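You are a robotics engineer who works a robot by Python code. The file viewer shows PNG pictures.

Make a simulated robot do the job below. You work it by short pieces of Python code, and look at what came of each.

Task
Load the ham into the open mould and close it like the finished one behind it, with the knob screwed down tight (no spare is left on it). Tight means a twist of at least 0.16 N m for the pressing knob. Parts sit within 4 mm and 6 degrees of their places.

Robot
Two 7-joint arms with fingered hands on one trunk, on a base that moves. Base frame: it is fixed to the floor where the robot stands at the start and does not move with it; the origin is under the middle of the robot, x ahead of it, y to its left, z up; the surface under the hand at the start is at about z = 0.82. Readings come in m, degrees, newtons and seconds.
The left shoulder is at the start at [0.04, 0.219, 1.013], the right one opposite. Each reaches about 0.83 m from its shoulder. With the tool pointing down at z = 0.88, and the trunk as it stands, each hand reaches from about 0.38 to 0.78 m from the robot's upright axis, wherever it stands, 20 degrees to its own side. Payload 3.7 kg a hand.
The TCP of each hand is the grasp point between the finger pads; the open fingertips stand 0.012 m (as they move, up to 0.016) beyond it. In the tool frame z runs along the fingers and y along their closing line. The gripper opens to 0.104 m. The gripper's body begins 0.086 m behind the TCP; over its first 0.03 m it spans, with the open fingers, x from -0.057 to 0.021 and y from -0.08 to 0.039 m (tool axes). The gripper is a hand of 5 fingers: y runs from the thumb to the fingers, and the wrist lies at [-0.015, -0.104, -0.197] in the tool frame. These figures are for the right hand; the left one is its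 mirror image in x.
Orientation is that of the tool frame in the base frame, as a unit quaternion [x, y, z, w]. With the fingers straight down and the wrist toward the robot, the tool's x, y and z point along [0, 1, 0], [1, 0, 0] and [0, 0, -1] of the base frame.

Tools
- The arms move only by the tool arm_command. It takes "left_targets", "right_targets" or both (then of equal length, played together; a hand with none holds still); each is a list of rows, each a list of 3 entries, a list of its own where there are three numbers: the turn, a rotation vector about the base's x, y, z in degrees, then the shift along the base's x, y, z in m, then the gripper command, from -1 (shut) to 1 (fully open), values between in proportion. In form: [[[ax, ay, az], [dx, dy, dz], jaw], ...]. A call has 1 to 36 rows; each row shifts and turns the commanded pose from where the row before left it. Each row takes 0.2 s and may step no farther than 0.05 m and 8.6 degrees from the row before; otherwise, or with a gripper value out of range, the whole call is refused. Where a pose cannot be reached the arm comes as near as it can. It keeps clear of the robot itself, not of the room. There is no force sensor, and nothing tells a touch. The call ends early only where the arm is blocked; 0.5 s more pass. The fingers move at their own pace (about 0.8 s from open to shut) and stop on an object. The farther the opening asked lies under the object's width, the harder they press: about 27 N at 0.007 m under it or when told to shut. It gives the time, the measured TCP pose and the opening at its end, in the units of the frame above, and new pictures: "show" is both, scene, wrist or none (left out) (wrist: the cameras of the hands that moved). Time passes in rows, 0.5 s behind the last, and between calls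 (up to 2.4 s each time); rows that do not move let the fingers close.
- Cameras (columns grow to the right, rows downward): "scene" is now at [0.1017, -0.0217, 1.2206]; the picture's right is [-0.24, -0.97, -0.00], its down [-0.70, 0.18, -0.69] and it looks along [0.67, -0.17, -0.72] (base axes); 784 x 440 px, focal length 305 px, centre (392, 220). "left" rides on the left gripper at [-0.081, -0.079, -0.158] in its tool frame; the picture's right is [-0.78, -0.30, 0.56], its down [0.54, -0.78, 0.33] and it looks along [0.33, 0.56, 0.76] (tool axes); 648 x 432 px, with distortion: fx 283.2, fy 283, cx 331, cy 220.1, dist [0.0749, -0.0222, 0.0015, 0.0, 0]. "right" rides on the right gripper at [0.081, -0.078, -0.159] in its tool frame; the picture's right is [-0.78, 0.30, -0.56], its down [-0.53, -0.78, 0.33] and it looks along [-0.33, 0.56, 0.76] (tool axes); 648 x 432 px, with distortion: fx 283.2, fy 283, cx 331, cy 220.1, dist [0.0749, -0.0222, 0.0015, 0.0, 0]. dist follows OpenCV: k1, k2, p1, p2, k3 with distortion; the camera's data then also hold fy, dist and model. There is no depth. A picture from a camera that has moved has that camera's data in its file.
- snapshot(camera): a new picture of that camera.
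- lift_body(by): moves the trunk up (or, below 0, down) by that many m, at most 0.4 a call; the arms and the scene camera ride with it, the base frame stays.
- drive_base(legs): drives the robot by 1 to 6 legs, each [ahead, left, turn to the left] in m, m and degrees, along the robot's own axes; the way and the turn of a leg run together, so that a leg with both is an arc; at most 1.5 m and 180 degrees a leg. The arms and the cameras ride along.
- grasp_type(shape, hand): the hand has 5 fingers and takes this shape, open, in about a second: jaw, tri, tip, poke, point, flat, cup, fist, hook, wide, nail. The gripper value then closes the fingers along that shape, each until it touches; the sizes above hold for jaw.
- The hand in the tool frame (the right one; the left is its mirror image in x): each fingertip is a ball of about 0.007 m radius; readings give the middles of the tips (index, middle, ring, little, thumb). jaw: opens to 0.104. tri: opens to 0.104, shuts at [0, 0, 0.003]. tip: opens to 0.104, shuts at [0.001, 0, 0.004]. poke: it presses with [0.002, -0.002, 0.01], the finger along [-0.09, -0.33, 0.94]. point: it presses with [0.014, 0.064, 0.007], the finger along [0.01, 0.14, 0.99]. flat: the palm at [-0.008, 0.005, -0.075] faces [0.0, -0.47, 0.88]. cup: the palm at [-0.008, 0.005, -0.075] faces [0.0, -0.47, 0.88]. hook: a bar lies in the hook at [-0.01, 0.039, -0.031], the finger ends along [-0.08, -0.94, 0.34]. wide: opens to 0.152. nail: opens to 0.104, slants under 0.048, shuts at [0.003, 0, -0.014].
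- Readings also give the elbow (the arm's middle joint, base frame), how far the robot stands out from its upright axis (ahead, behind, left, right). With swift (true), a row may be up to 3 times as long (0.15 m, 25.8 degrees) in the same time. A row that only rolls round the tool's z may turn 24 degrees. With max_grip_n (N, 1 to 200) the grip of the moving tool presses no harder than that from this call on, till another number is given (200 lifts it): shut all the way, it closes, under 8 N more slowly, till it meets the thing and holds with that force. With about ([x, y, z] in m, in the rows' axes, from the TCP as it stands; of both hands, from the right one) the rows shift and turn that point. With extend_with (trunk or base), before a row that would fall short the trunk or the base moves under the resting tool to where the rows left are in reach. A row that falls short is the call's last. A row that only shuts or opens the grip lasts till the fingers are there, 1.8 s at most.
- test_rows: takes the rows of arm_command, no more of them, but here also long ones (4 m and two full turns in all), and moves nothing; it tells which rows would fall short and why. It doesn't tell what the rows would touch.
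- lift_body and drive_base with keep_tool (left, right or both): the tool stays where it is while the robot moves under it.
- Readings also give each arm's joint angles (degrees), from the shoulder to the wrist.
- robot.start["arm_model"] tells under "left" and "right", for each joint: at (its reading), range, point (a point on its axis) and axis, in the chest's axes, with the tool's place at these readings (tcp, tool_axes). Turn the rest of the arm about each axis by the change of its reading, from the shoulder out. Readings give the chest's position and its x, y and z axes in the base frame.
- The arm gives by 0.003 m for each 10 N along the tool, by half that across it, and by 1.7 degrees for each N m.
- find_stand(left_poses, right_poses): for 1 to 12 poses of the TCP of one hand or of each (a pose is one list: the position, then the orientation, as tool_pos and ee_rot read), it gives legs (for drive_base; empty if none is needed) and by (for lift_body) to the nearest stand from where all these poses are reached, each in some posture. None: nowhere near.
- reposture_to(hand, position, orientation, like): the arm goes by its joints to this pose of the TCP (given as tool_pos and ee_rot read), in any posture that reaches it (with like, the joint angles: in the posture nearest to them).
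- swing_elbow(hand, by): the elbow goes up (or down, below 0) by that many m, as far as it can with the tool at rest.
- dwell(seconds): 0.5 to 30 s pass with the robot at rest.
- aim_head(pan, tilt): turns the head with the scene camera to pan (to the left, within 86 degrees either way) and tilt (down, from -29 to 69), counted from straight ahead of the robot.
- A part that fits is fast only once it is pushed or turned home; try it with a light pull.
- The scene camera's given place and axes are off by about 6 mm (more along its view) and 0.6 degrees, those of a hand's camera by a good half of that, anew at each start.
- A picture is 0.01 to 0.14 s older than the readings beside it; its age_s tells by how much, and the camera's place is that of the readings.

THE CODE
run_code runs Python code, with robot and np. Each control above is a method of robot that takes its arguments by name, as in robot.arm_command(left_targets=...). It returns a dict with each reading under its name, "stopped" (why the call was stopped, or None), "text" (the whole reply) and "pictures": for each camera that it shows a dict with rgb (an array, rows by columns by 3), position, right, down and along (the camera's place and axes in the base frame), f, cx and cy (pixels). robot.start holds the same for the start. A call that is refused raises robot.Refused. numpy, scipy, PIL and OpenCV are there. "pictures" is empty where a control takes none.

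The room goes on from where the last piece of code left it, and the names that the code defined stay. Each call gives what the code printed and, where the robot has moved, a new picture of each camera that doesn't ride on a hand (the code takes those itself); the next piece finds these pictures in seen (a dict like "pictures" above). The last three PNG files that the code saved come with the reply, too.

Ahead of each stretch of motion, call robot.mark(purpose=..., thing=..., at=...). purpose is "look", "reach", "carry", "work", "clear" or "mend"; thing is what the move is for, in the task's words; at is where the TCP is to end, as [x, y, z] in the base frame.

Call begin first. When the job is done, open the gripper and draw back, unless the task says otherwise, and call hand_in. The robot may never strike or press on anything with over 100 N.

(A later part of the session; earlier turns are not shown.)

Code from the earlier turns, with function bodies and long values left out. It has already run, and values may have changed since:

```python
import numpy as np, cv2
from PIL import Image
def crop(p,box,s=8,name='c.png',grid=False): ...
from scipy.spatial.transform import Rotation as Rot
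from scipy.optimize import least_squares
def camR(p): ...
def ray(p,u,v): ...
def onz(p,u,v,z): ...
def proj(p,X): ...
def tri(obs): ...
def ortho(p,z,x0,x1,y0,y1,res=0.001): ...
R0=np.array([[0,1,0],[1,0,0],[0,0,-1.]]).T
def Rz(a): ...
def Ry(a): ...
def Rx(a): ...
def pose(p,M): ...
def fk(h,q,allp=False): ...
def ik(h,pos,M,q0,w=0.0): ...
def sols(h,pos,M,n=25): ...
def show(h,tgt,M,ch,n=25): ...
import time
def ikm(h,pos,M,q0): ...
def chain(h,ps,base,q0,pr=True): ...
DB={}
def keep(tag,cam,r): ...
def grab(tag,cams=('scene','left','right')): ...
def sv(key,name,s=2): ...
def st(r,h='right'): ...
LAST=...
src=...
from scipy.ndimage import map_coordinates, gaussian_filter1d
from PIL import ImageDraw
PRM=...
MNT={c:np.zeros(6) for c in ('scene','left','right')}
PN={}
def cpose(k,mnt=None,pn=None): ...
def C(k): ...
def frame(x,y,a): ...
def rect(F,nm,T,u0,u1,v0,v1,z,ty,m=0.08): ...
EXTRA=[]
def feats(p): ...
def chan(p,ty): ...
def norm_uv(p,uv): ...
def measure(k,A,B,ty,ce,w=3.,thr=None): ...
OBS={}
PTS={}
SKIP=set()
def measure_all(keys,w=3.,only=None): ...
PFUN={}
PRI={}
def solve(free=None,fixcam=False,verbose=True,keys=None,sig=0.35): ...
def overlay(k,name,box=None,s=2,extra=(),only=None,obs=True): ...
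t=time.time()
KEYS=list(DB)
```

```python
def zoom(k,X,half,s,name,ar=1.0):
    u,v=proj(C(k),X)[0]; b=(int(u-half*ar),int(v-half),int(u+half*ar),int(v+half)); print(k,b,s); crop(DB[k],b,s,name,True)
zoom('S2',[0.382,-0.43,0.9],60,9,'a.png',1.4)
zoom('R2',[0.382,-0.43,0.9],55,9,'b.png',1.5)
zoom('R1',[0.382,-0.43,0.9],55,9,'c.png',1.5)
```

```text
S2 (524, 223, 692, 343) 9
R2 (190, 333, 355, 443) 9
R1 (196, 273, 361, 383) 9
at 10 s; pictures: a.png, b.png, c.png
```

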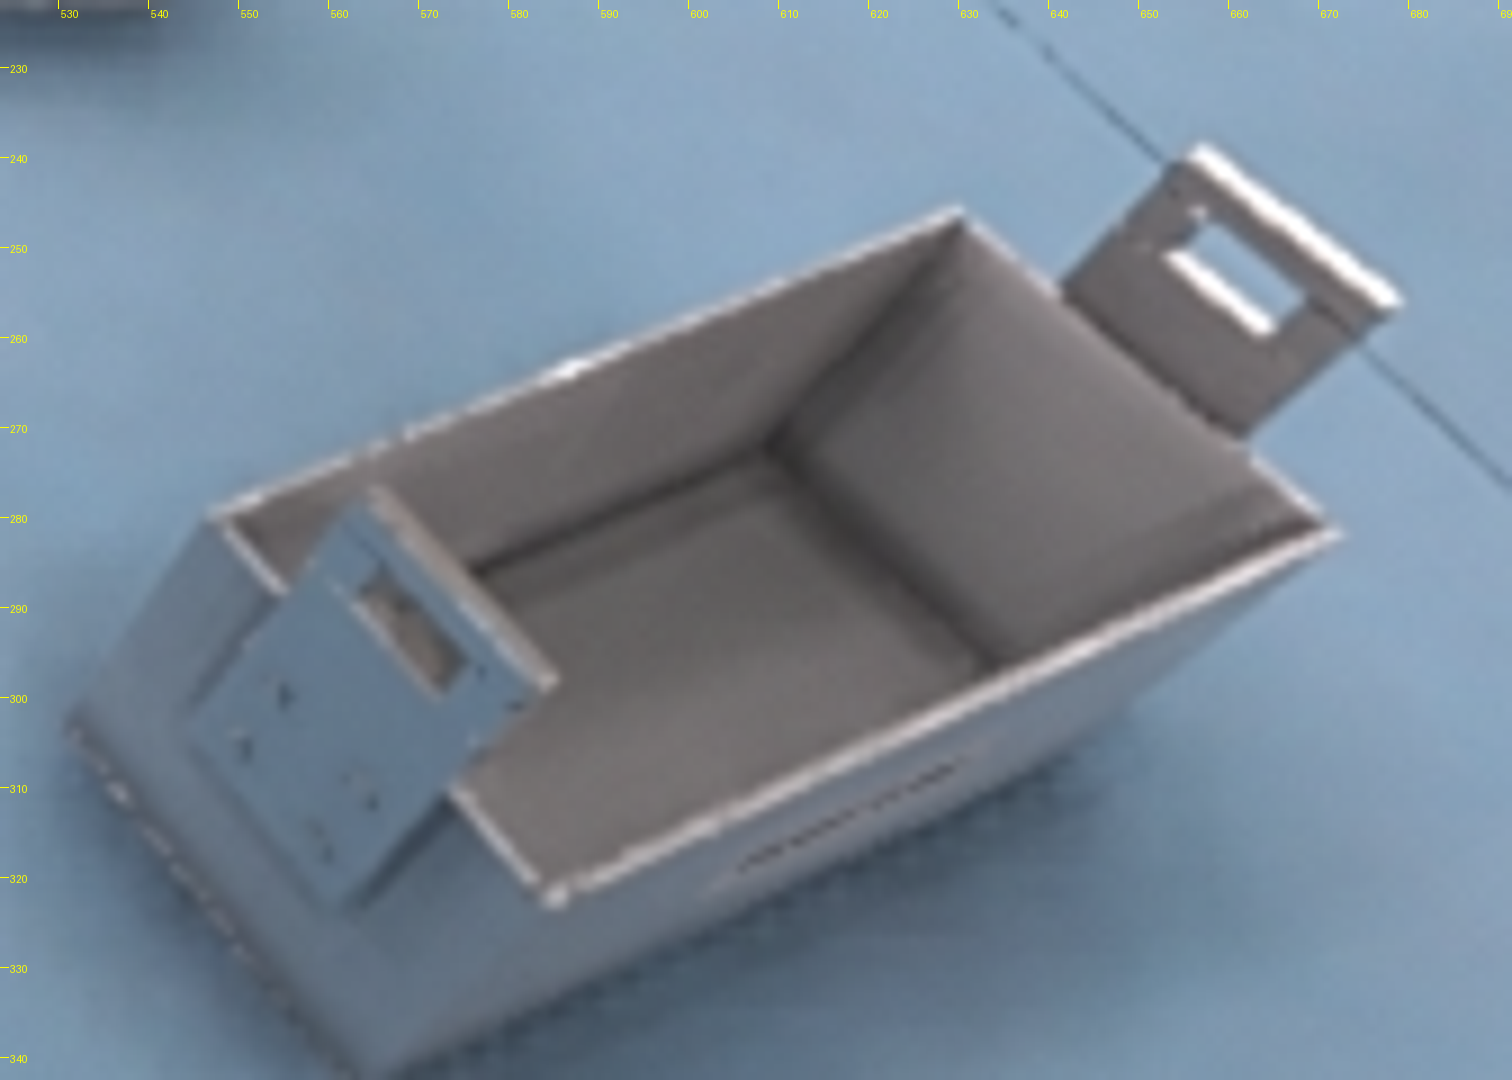

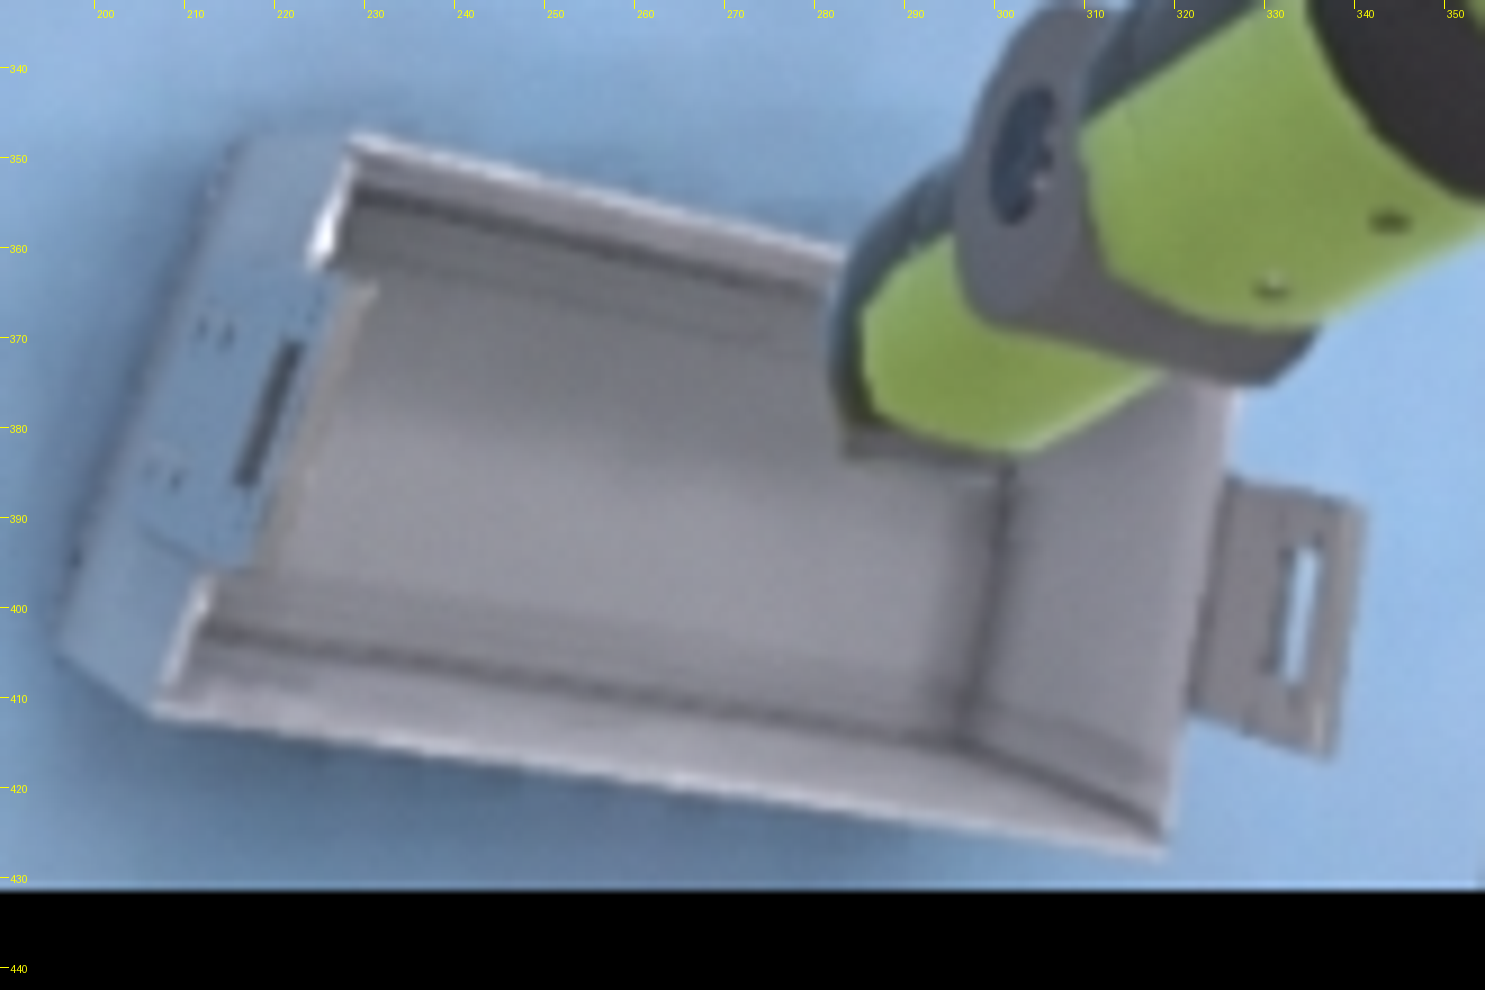

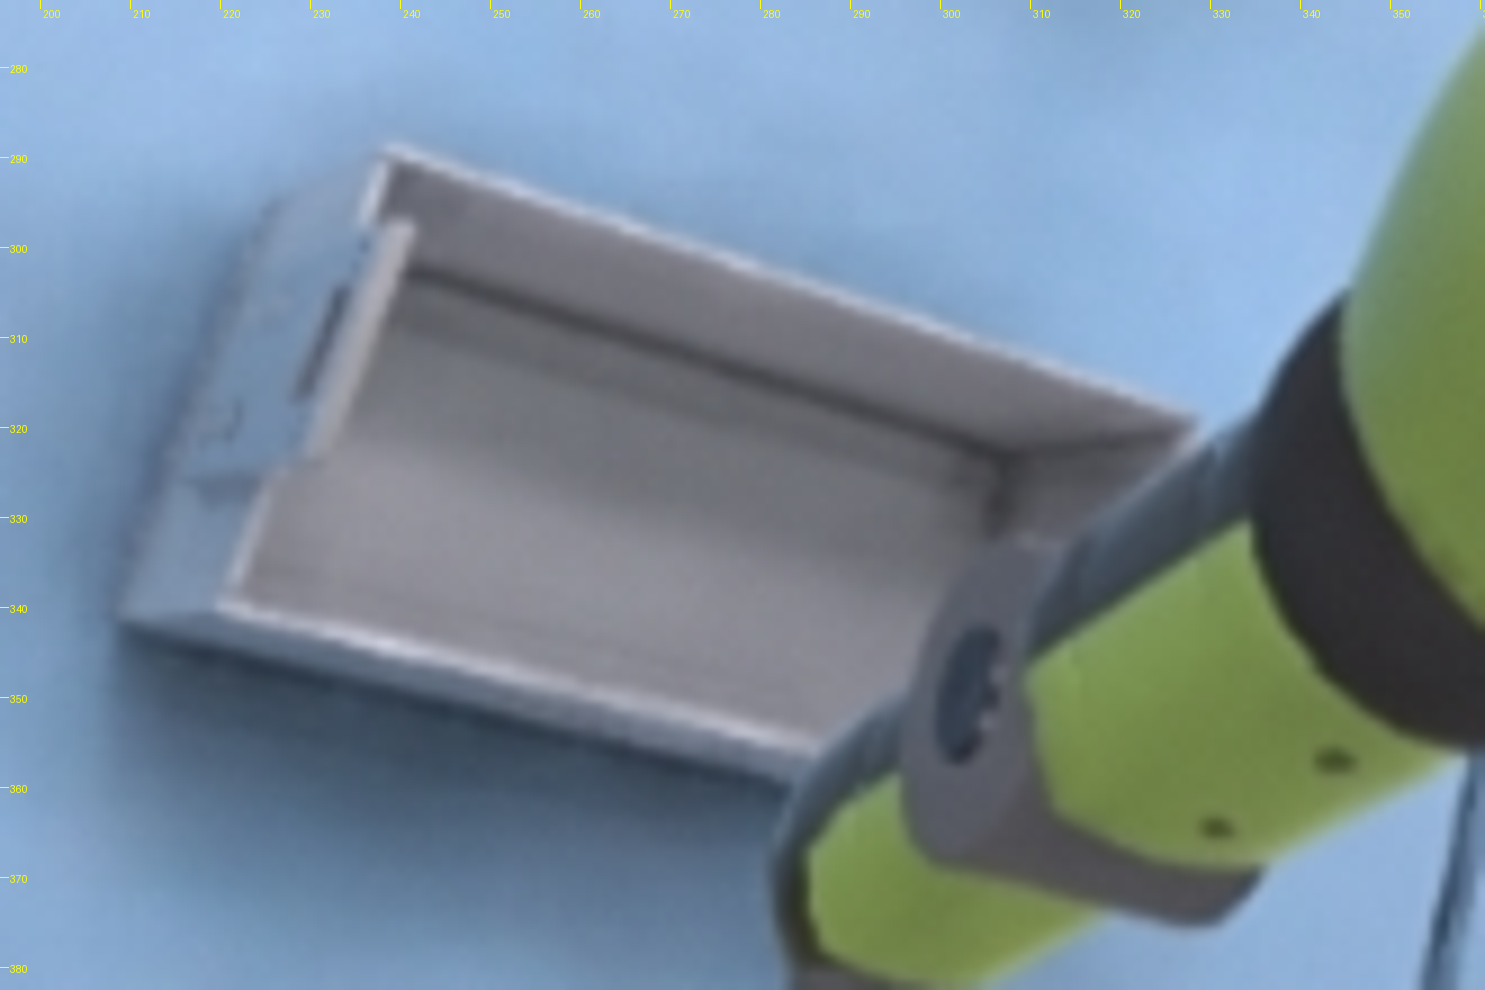

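```python
PRM.update(et=0.005,wW=0.024,wz0=0.935,wz1=0.95,mL=0.2)
def mkM(pre):
    TM=lambda p:frame(p[pre+'x'],p[pre+'y'],p[pre+'a'])
    for su,a in((1,'+'),(-1,'-')):
        for sv_,b in((1,'+'),(-1,'-')):
            PFUN[pre+'r'+a+b]=lambda p,su=su,sv_=sv_:TM(p)(su*p['mL']/2,sv_*p['mW']/2,p['mz'])
            PFUN[pre+'e'+a+b]=lambda p,su=su,sv_=sv_:TM(p)(su*p['eL']/2,sv_*p['eW']/2,p['ez'])
            for fc,sf in(('i',-1),('o',1)):
                for zz in '01':
                    PFUN[pre+'w'+a+b+fc+zz]=lambda p,su=su,sv_=sv_,sf=sf,zz=zz:TM(p)(su*(p['eL']+sf*p['et'])/2,sv_*p['wW']/2,p['wz'+zz])
mkM('m');mkM('f')
def click(k,o,s,d):
    for n,(X,Y) in d.items(): PTS[(k,n)]=(o[0]+X/s-.5,o[1]+Y/s-.5)
click('S2',(524,223),9,{'mr-+':(220,517),'mr++':(958,213),'mr+-':(1330,533),'mr--':(555,897),'me++':(1195,148),'me+-':(1397,304),'me-+':(372,487),'me--':(553,685),
 'mw++i0':(1163,256),'mw+-i0':(1262,338),'mw+-i1':(1308,297),'mw-+o1':(383,566),'mw--o1':(467,660),'mw-+o0':(357,597),'mw--o0':(440,697)})
click('R2',(190,333),9,{'mr-+':(353,138),'mr--':(160,708),'mr+-':(1162,851),'me++':(1358,505),'me+-':(1328,758)})
click('R1',(196,273),9,{'mr-+':(388,152),'mr++':(1193,420),'mr--':(226,603),'me-+':(403,222),'me--':(315,458)})
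click('R0',(225,255),7,{'mr-+':(349,119),'mr--':(214,570),'mr+-':(1058,800),'me-+':(392,177),'me--':(330,420),'me+-':(1228,699)})
click('S0',(505,125),7,{'mr-+':(203,398),'mr++':(848,203),'mr+-':(1177,401),'mr--':(478,648),'me++':(1045,86),'me+-':(1230,178),'me-+':(322,296),'me--':(486,416),
 'mw++i0':(1018,187),'mw+-i0':(1110,237),'mw+-i1':(1155,186),'mw-+o1':(335,360),'mw--o1':(408,420),'mw-+o0':(313,403),'mw--o0':(385,472)})
click('S0',(465,45),9,{'fr++':(190,272),'fr-+':(333,613),'fr--':(712,623),'fe++':(300,96),'fe+-':(458,96),'fe-+':(497,438),'fe--':(687,440)})
for k in KEYS:
    for n in('mrim-u','mrim+u','tray+u'): OBS.pop((k,n),None); SKIP.add((k,n))
PRI['et']=(0.005,0.0015);PRI['tz']=(0.82,0.004)
solve()
overlay('S2','a.png',(524,223,692,343),9)
zoom('R3',[0.81,-0.195,0.86],75,7,'b.png',1.4)
zoom('S0',[0.81,-0.195,0.86],40,10,'c.png',1.6)
```

```text
n 148 med 0.09076875645122558 bad []
{'tz': (0.8192, 2.5), 'lx': (0.5329, 2.1), 'ly': (-0.0647, 1.9), 'la': (-17.6638, 0.2), 'lL': (0.1914, 0.5), 'lW': (0.0749, 0.3), 'lz': (0.8224, 2.1), 'mx': (0.3833, 2.1), 'my': (-0.4305, 2.2), 'ma': (-81.7862, 0.1), 'mL': (0.2011, 0.9), 'mW': (0.0857, 0.3), 'mz': (0.9078, 2.2), 'eW': (0.042, 0.4), 'ez': (0.9522, 2.1), 'eL': (0.2096, 1.0), 'fx': (0.7087, 3.2), 'fy': (-0.4518, 2.8), 'fa': (-16.1117, 0.3), 'bx': (0.3937, 2.2), 'by': (0.2045, 2.1), 'ba': (-91.5911, 0.2), 'bz': (0.8299, 2.3), 'br0': (0.0162, 0.2), 'br1': (0.0979, 0.4), 'brw': (0.0119, 0.2), 'bW': (0.018, 50.0), 'rx': (0.816, 22.5), 'ry': (-0.1955, 22.4), 'ra': (-90.1226, 0.3), 'rL': (0.2469, 44.7), 'rW': (0.1295, 44.7), 'rz': (0.8346, 2.4), 'e0': (0.226, 50.0), 'e1': (0.9427, 3.0), 'ea': (-0.0436, 0.2), 'et': (0.0058, 1.0), 'wW': (0.0213, 0.5), 'wz0': (0.9309, 2.2), 'wz1': (0.9441, 2.2)}
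scene [-2.3  3.1 -1.4] [-0.56 -0.27  0.13]
left [-0.2 -2.2 -2.7] [ 0.06  0.   -0.24]
right [-0.9  0.4  0.7] [-0.05  0.02  0.21]
R3 (159, 191, 369, 341) 7
S0 (328, 65, 456, 145) 10
at 10 s; pictures: a.png, b.png, c.png
```

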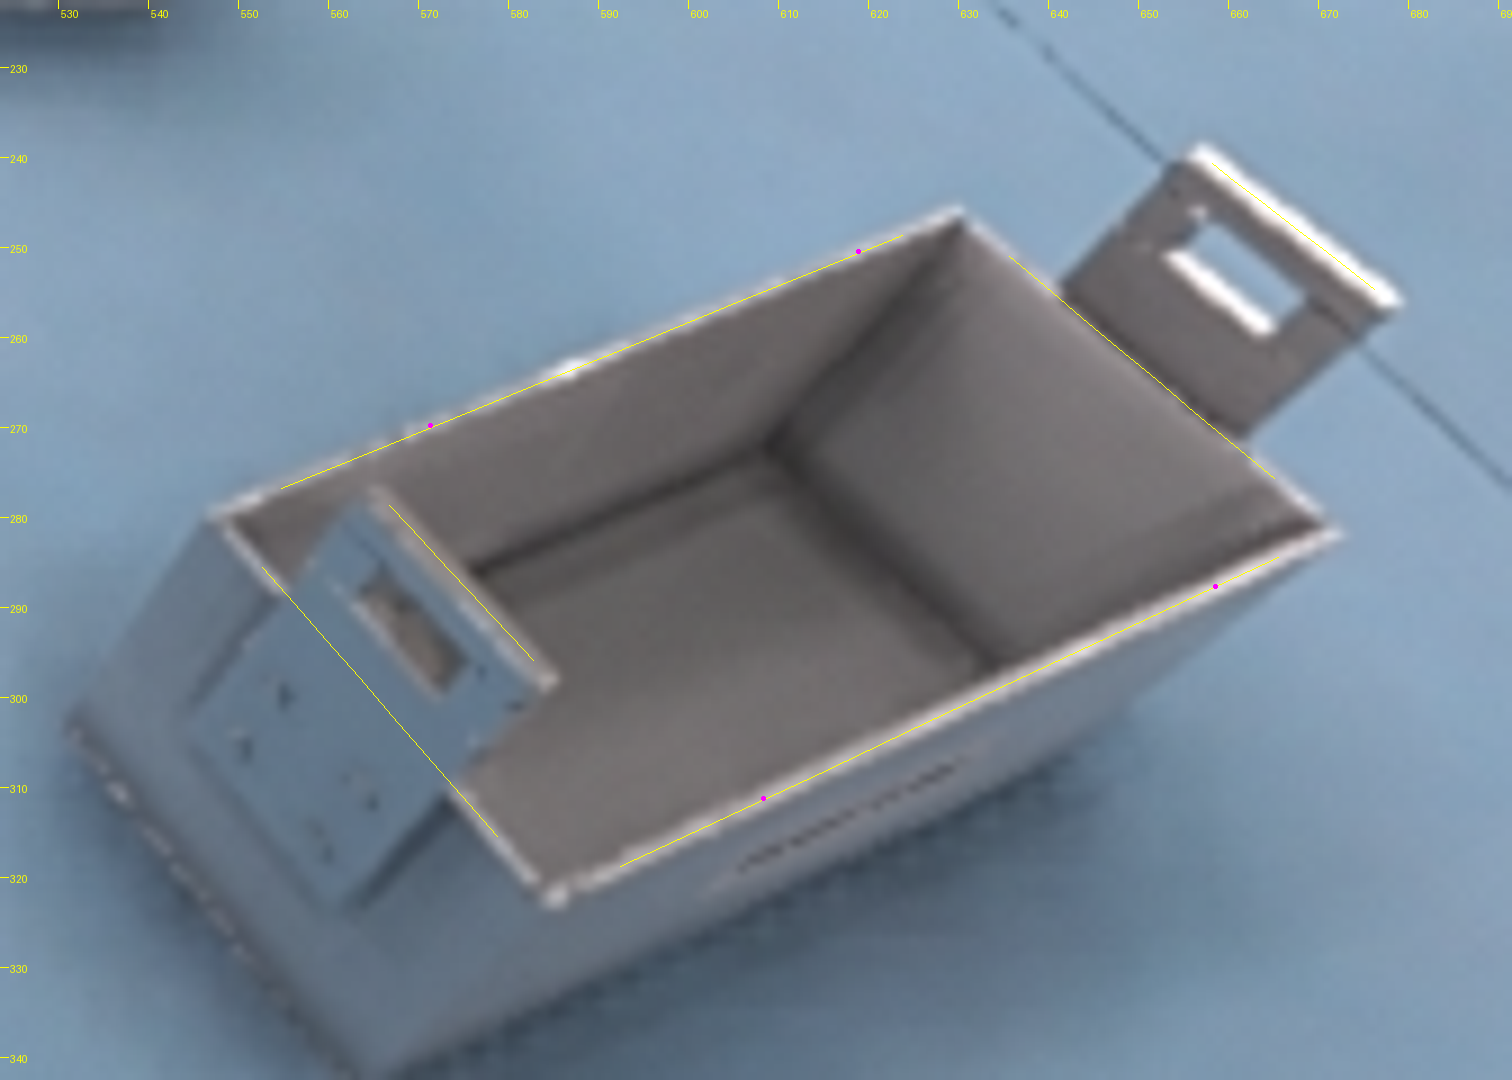

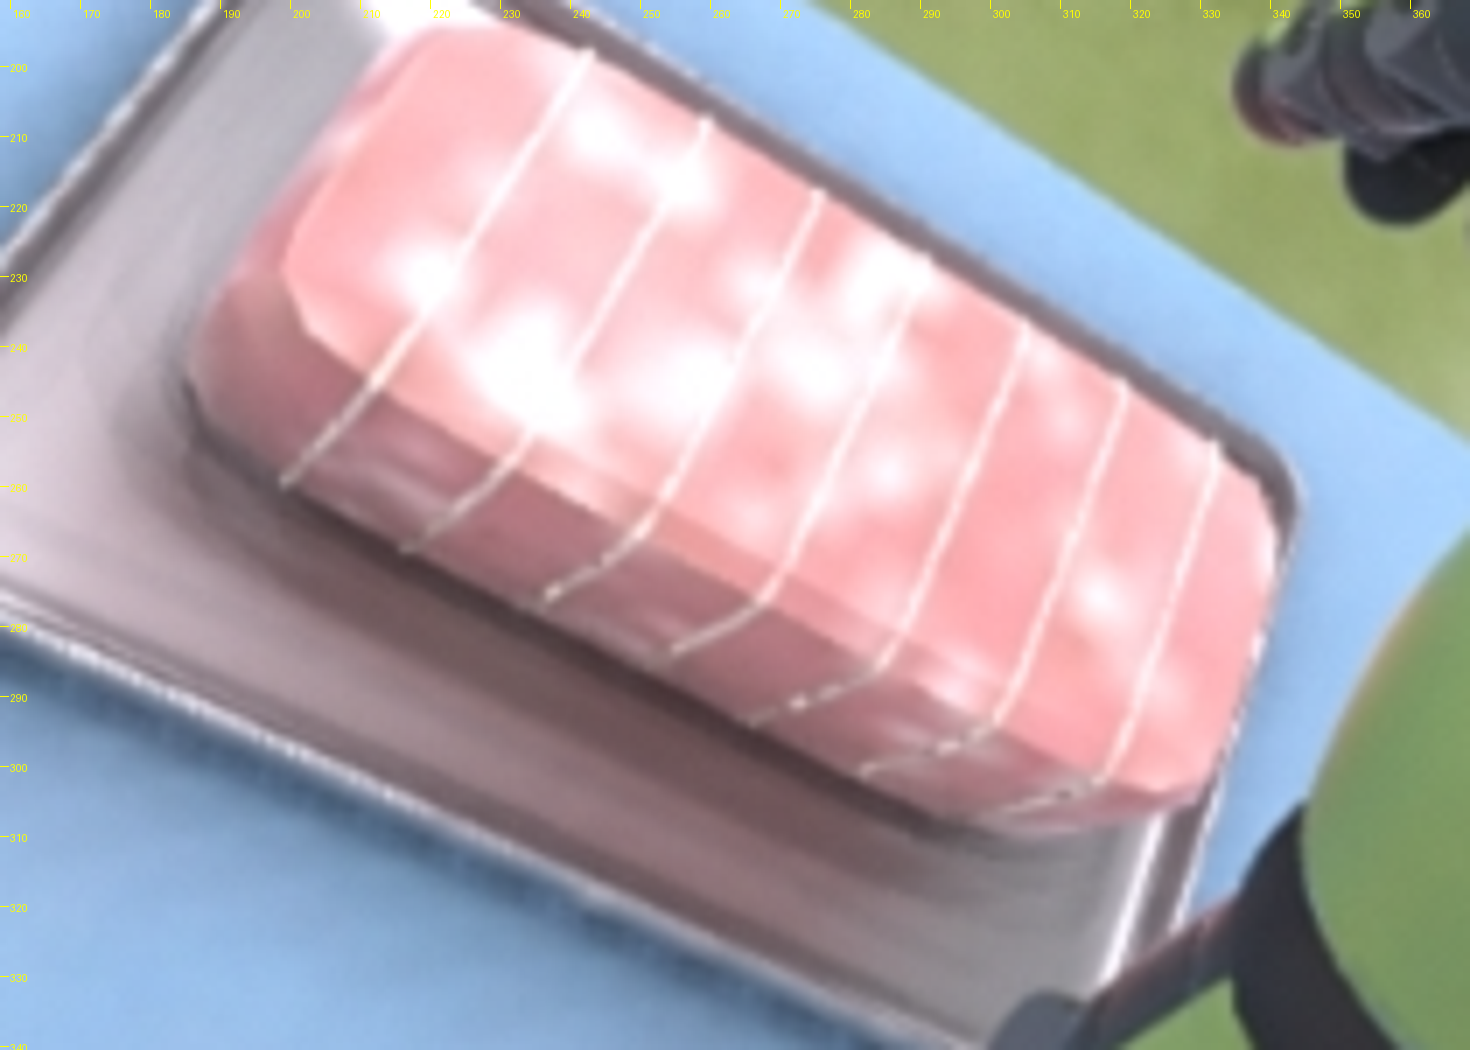

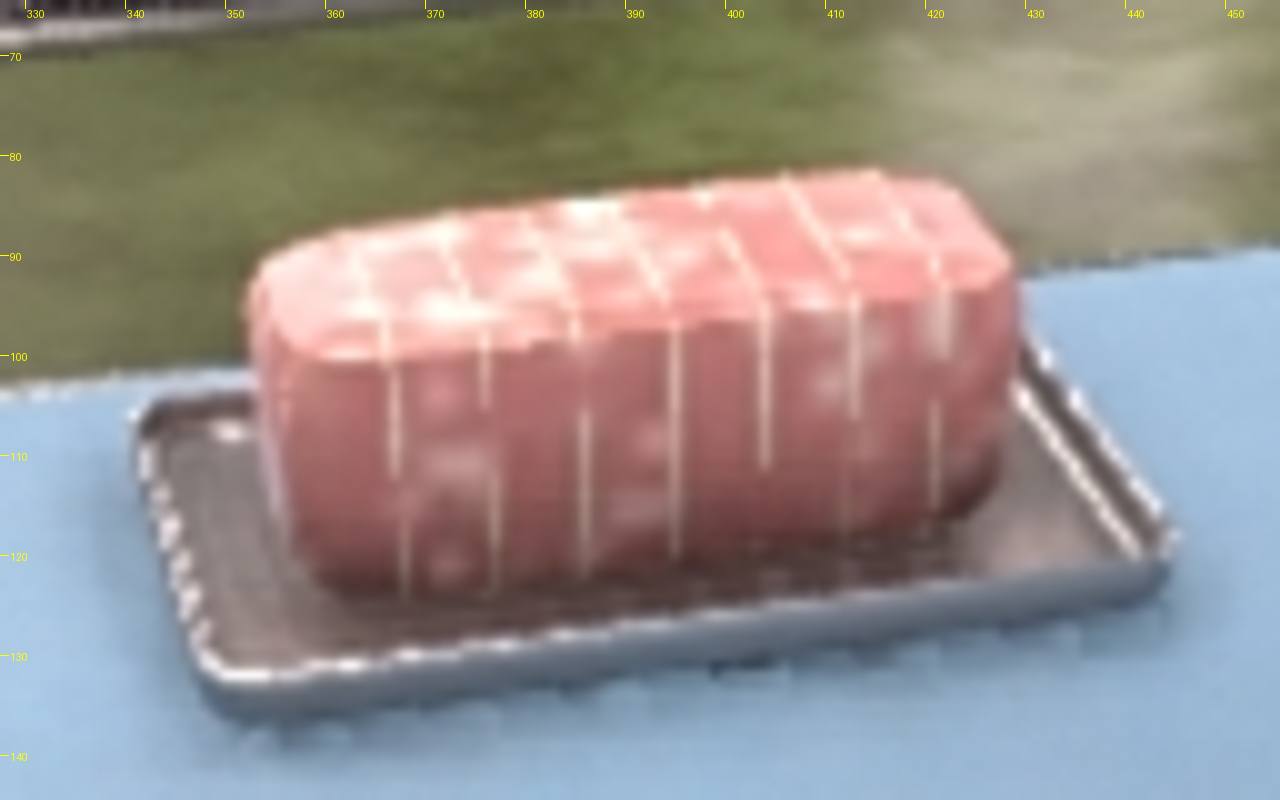

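```python
def hammask(k,X=None,thr=22):
    p=DB[k]; im=cv2.resize(p['rgb'],None,fx=4,fy=4,interpolation=cv2.INTER_CUBIC).astype(float)
    m=((im[...,0]-im[...,1]>thr)&(im[...,0]>110)&(im[...,0]-im[...,2]>15)).astype(np.uint8)
    m=cv2.morphologyEx(m,cv2.MORPH_CLOSE,np.ones((13,13),np.uint8))
    n,lab,stt,ce=cv2.connectedComponentsWithStats(m)
    uv=(proj(C(k),X)[0]+.5)*4
    j=1+np.argmin([np.linalg.norm(ce[i]-uv)+(1e4 if stt[i,4]<3000 else 0) for i in range(1,n)])
    pts=np.argwhere(lab==j)[:,::-1].astype(np.float32)
    return (cv2.convexHull(pts)[:,0]+.5)/4-.5
th=np.linspace(0,2*np.pi,36,endpoint=False); D2=np.c_[np.cos(th),np.sin(th)]
a_,b_=np.meshgrid(np.linspace(-np.pi/2,np.pi/2,41),np.linspace(0,2*np.pi,80,endpoint=False))
sp=lambda x,e:np.sign(x)*np.abs(x)**e
def hampts(x):
    cx,cy,cz,ya,a,b,c,e1,e2=x
    Pp=np.c_[(a*sp(np.cos(a_),e1)*sp(np.cos(b_),e2)).ravel(),(b*sp(np.cos(a_),e1)*sp(np.sin(b_),e2)).ravel(),(c*sp(np.sin(a_),e1)).ravel()]
    return Pp@Rz(ya).T+[cx,cy,cz]
hk=['S0','S1','S2','R0','R1','R2','R3','L1','L2']; HH={k:hammask(k,[0.815,-0.195,0.86]) for k in hk}; CC={k:C(k) for k in hk}
f=lambda x:np.concatenate([(proj(CC[k],hampts(x))@D2.T).max(0)-(HH[k]@D2.T).max(0) for k in hk])
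r=least_squares(f,[0.815,-0.195,0.857,-90,0.09,0.035,0.035,0.35,0.35],loss='cauchy',f_scale=0.5,x_scale=[.001,.001,.001,1,.001,.001,.001,.03,.03])
HAM=r.x;print(r.x,np.round(np.median(np.abs(r.fun.reshape(len(hk),-1)),1),2))
def hullsegs(k,X):
    uv=proj(C(k),X).astype(np.float32); i=cv2.convexHull(uv,returnPoints=False)[:,0]; return [(X[a],X[b]) for a,b in zip(i,np.roll(i,1))]
overlay('R3','a.png',(159,181,369,341),6,hullsegs('R3',hampts(HAM)),only=[])
overlay('S0','b.png',(328,65,456,145),8,hullsegs('S0',hampts(HAM)),only=[])
```

```text
code19:16: RuntimeWarning: overflow encountered in multiply
  Pp=np.c_[(a*sp(np.cos(a_),e1)*sp(np.cos(b_),e2)).ravel(),(b*sp(np.cos(a_),e1)*sp(np.sin(b_),e2)).ravel(),(c*sp(np.sin(a_),e1)).ravel()]
code19:13: RuntimeWarning: divide by zero encountered in power
  sp=lambda x,e:np.sign(x)*np.abs(x)**e
code19:13: RuntimeWarning: invalid value encountered in multiply
  sp=lambda x,e:np.sign(x)*np.abs(x)**e
code19:17: RuntimeWarning: invalid value encountered in matmul
  return Pp@Rz(ya).T+[cx,cy,cz]
code3:16: RuntimeWarning: invalid value encountered in matmul
  X=np.atleast_2d(np.array(X,float)); c=(X-np.array(p['position']))@camR(p)
[  0.8255  -0.195    0.8615 -89.8063   0.0964   0.0388   0.0356   0.3557
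   0.4244] [0.45 0.39 0.36 0.37 0.68 0.26 0.55 0.75 1.17]
at 10 s; pictures: a.png, b.png
```

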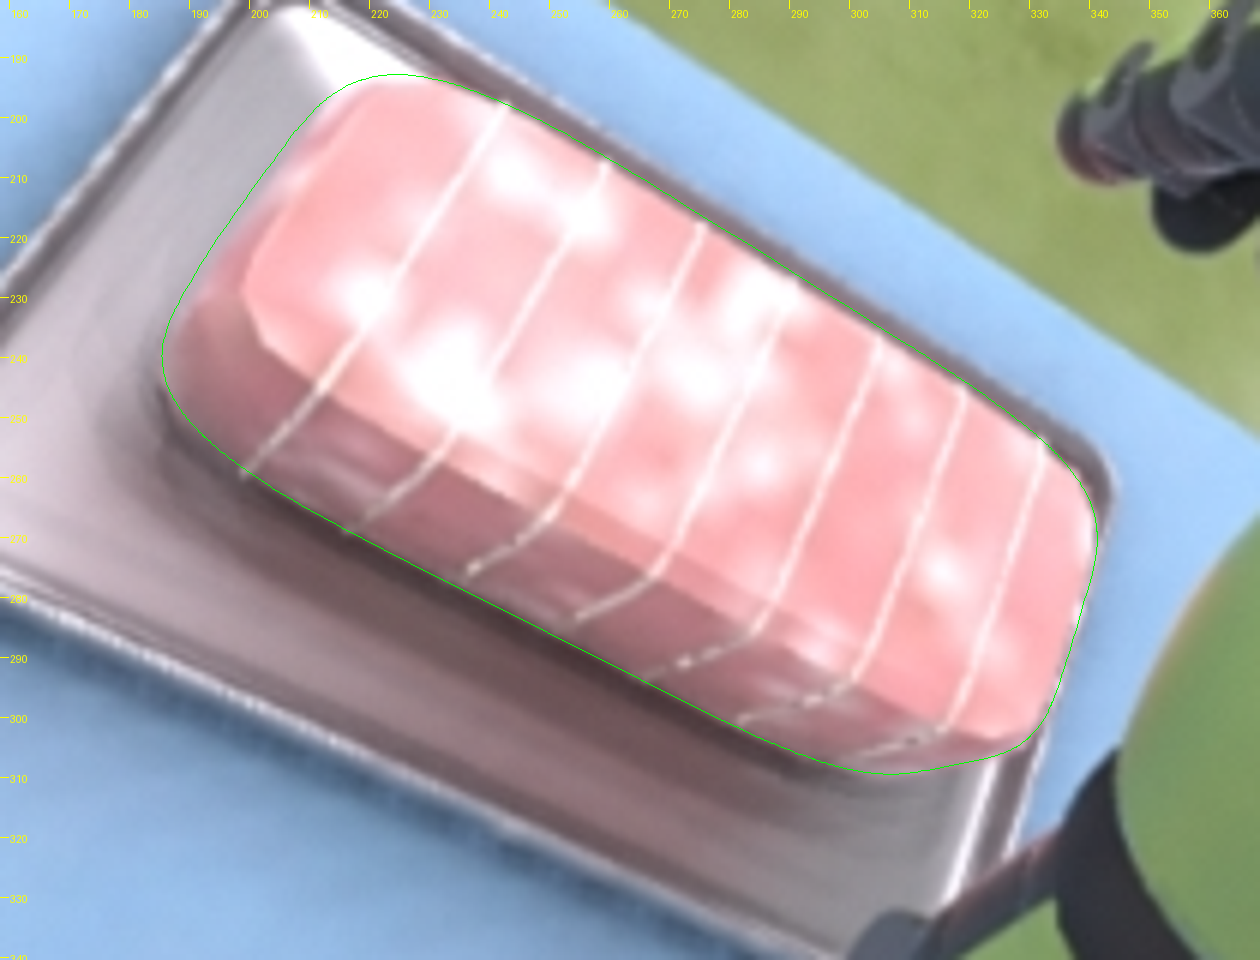

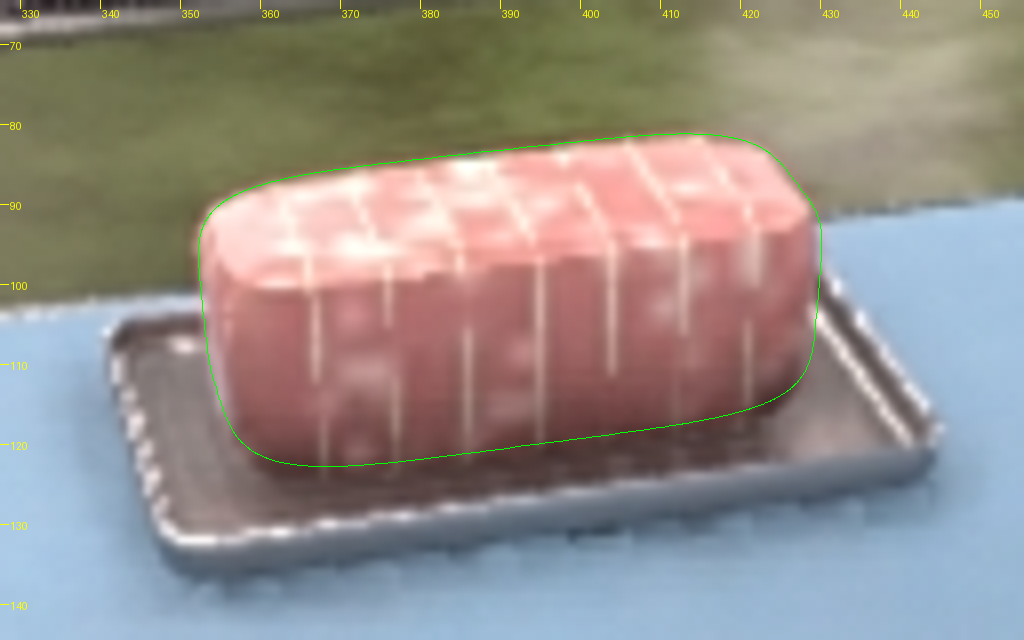

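```python
from scipy.interpolate import PchipInterpolator
CMD={'right':(np.array([0.76,-0.19,1.04]),R0.copy(),1.0),
     'left':(np.array([0.3825,0.0703,1.2576]),Rot.from_quat([0.706,0.709,-0.0015,-0.001]).as_matrix(),1.0)}
def jaw(w): return float(np.clip(2*w/0.104-1,-1,1))
def plan(h,via,v=0.04,w=7.0,n=None,start=None,ease=2.0):
    p0,M0,j0=start or CMD[h]; Ps=[p0];Ms=[M0];Js=[j0]
    for x in via:
        Ps.append(np.array(x[0],float)); Ms.append(Ms[-1] if len(x)<2 or x[1] is None else x[1]); Js.append(Js[-1] if len(x)<3 or x[2] is None else x[2])
    seg=[max(np.linalg.norm(Ps[i+1]-Ps[i])/v,np.degrees(Rot.from_matrix(Ms[i+1]@Ms[i].T).magnitude())/w,1e-3) for i in range(len(via))]
    T=np.r_[0,np.cumsum(seg)]
    rv=np.array([Rot.from_matrix(M@M0.T).as_rotvec() for M in Ms])
    fp=PchipInterpolator(T,np.array(Ps)); fr=PchipInterpolator(T,rv)
    N=n or int(np.ceil(T[-1]+ease*0.9))
    while True:
        k=np.arange(N)+.5; sp_=np.minimum(1,np.minimum(k,N-k)/max(ease,.5)); s=np.r_[0,np.cumsum(sp_)]/sp_.sum()*T[-1]
        PP=fp(s); MM=[Rot.from_rotvec(x).as_matrix()@M0 for x in fr(s)]; JJ=np.interp(s,T,Js)
        rows=[[Rot.from_matrix(MM[i+1]@MM[i].T).as_rotvec(degrees=True).tolist(),(PP[i+1]-PP[i]).tolist(),float(np.clip(JJ[i+1],-1,1))] for i in range(N)]
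        if max(np.linalg.norm(r[1]) for r in rows)<0.0495 and max(np.linalg.norm(r[0]) for r in rows)<8.5: break
        N+=1
    return rows
def after(h,rows,start=None):
    p,M,j=start or CMD[h]
    for r in rows: p=p+np.array(r[1]); M=Rot.from_rotvec(r[0],degrees=True).as_matrix()@M; j=r[2]
    return p,M,j
def hold(j,n=1): return [[[0,0,0],[0,0,0],j] for _ in range(n)]
def meas(r,h): return np.array(r[h+'_tool_pos']),Rot.from_quat(r[h+'_ee_rot']).as_matrix()
def run(right=None,left=None,**kw):
    global LAST
    a={}
    if right and left:
        n=max(len(right),len(left)); right=right+hold(right[-1][2],n-len(right)); left=left+hold(left[-1][2],n-len(left))
    if right: a['right_targets']=right
    if left: a['left_targets']=left
    r=robot.arm_command(**a,**kw); LAST=r
    for h,rows in(('right',right),('left',left)):
        if rows:
            CMD[h]=after(h,rows); p,M=meas(r,h); st(r,h)
            print('   err mm',np.round((p-CMD[h][0])*1000,1),'deg',np.round(Rot.from_matrix(M@CMD[h][1].T).as_rotvec(degrees=True),2))
    extra=[l for l in r['text'].split('\n') if not any(l.startswith(x) for x in('time','left_','right_','trunk','robot x','stands','chest','head'))]
    if extra: print(extra)
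    return r
def test(h,rows): print(len(rows),'rows:',robot.test_rows(**{h+'_targets':rows})['text'])
rows=plan('right',[([0.818,-0.192,0.955],R0),([0.8245,-0.192,0.92],R0),([0.8245,-0.192,0.885],R0)])
test('right',rows)
MA=PRM['ma']+90
rows2=plan('right',[([0.82,-0.192,0.96],R0),([0.62,-0.22,1.04],R0),([0.43,-0.37,1.05],Rz(MA)@R0),([0.383,-0.428,1.04],Rz(MA)@R0),([0.383,-0.428,0.926],Rz(MA)@R0)],start=after('right',rows))
test('right',rows+rows2)
```

```text
7 rows: every row is in reach
right fingertips at the last pose, as now bent (base frame): [[0.882, -0.186, 0.882], [0.883, -0.203, 0.881], [0.883, -0.22, 0.885], [0.881, -0.235, 0.904], [0.765, -0.192, 0.883]]
28 rows: every row is in reach
right fingertips at the last pose, as now bent (base frame): [[0.439, -0.414, 0.923], [0.443, -0.43, 0.922], [0.445, -0.447, 0.926], [0.445, -0.462, 0.945], [0.325, -0.436, 0.924]]
at 10 s; pictures: scene
```

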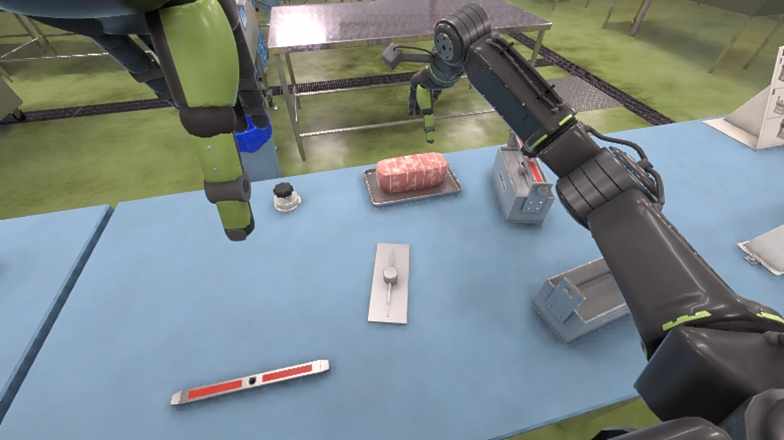

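```python
robot.mark(purpose='look',thing='open mould and the card beside it',at=[0.76,-0.19,1.04])
r=robot.aim_head(pan=-42,tilt=50)
p=keep(4,'scene',r); sv('S4','a.png')
print(onz(C('S3'),757,148,0.82))
zoom('S4',onz(C('S3'),757,148,0.82)+[-0.05,-0.08,0.12],60,9,'b.png',1.3)
```

```text
[ 0.7212 -1.3117  0.82  ]
S4 (497, -32, 653, 87) 9
at 11 s; pictures: scene, a.png, b.png
```

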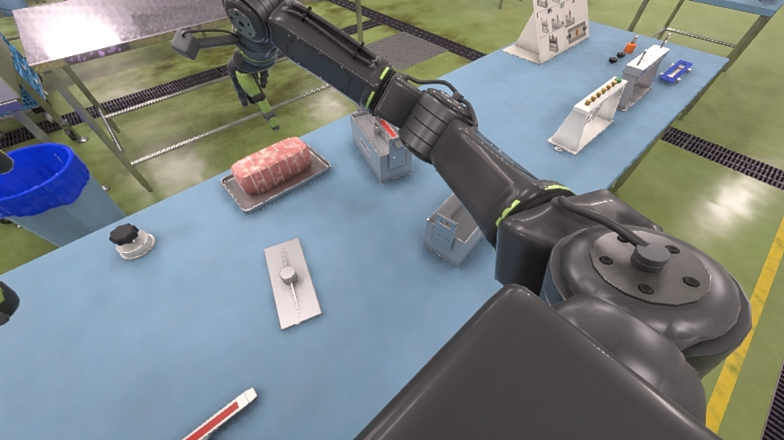

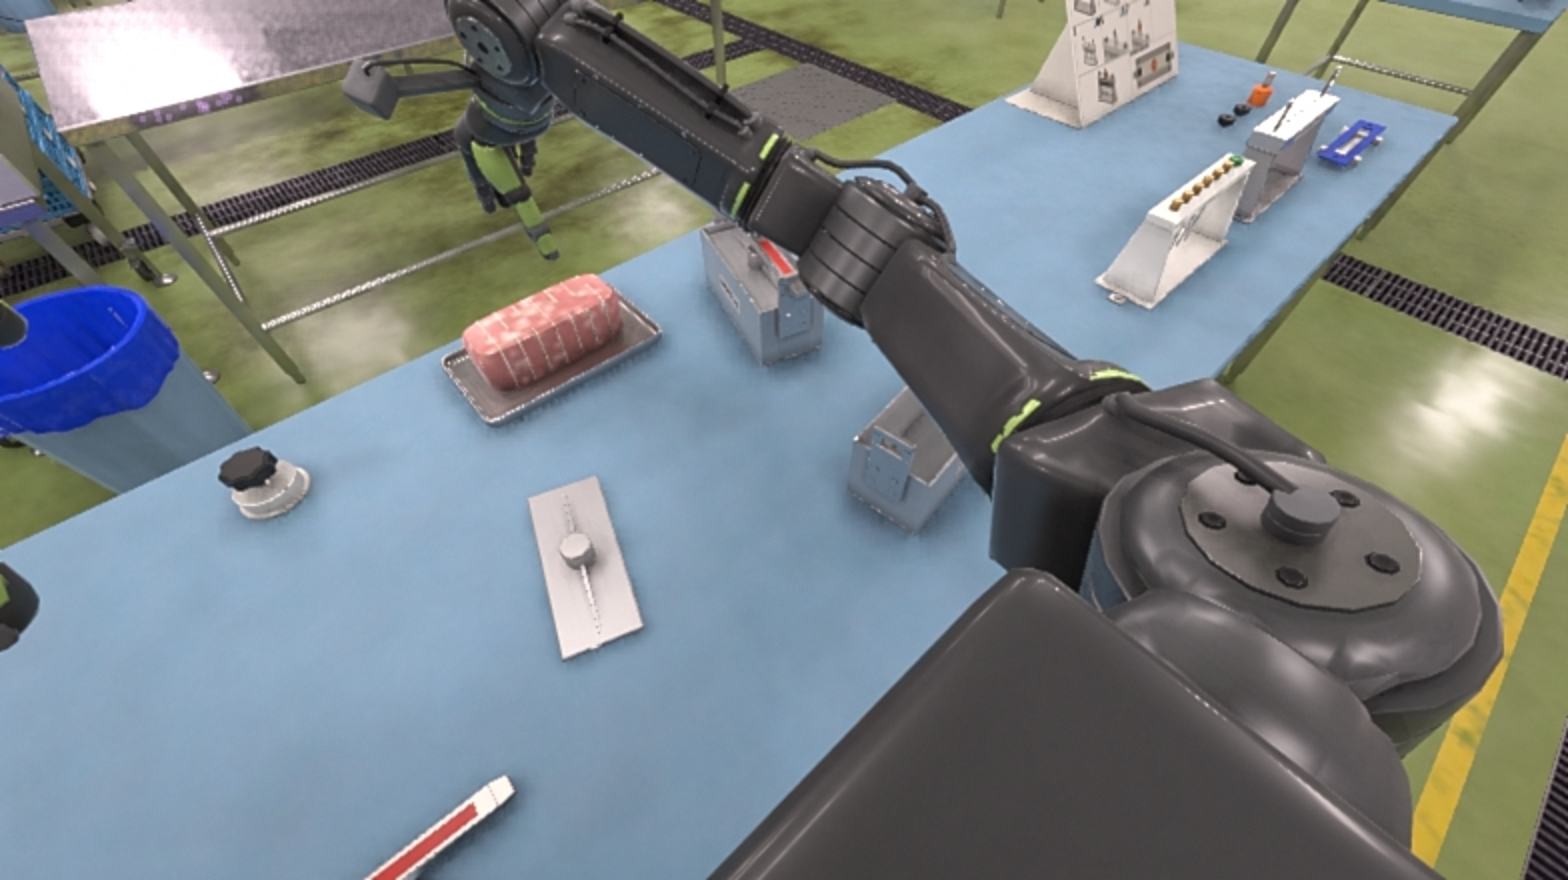

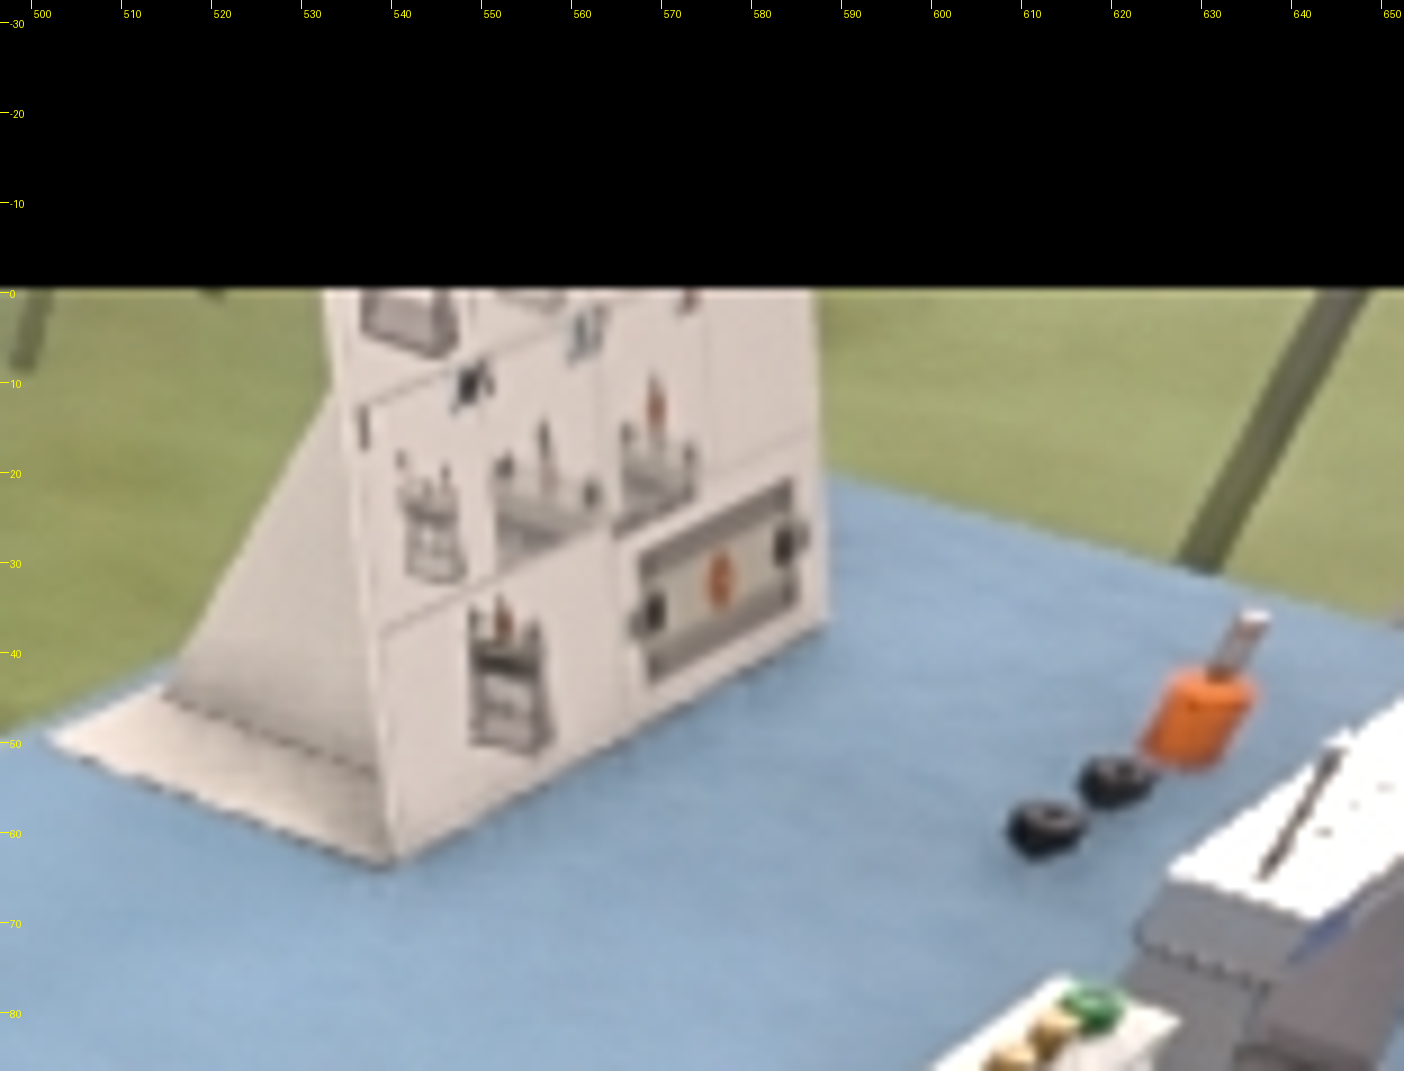

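```python
robot.mark(purpose='reach',thing='ham',at=[0.8245,-0.192,0.885])
rows=plan('right',[([0.818,-0.192,0.955],R0),([0.8245,-0.192,0.92],R0),([0.8245,-0.192,0.885],R0)])
r=run(right=rows); grab(5,('right',))
r=run(right=hold(-1,1)); print(r['right_fingertips']); grab(6,('right',))
sv('R5','a.png');sv('R6','b.png')
```

```text
t 12.9 stopped None right [0.8236, -0.1919, 0.8855] [0.08 0.08 0.  ] open 0.1038 q [70.8, 14.6, -49.2, 34.7, 41.6, -56.8, 14.7] elb [0.4259, -0.2554, 1.0814]
   err mm [-0.9  0.1  0.5] deg [0.08 0.08 0.  ]
["right joints allow a turn about the tool's z of: [40.0, -20.0]"]
t 14.8 stopped None right [0.8231, -0.1915, 0.8858] [0.   0.16 0.  ] open 0.0611 q [70.8, 14.6, -49.3, 34.7, 41.7, -56.9, 14.6] elb [0.4259, -0.2554, 1.0814]
   err mm [-1.4  0.5  0.8] deg [0.   0.16 0.  ]
["right joints allow a turn about the tool's z of: [40.0, -20.0]"]
[[0.0057, 0.041, 0.0048], [-0.0112, 0.0421, 0.0043], [-0.0275, 0.0412, -0.0001], [-0.0416, 0.0379, -0.012], [0.0008, -0.0371, 0.003]]
at 15 s; pictures: scene, a.png, b.png
```

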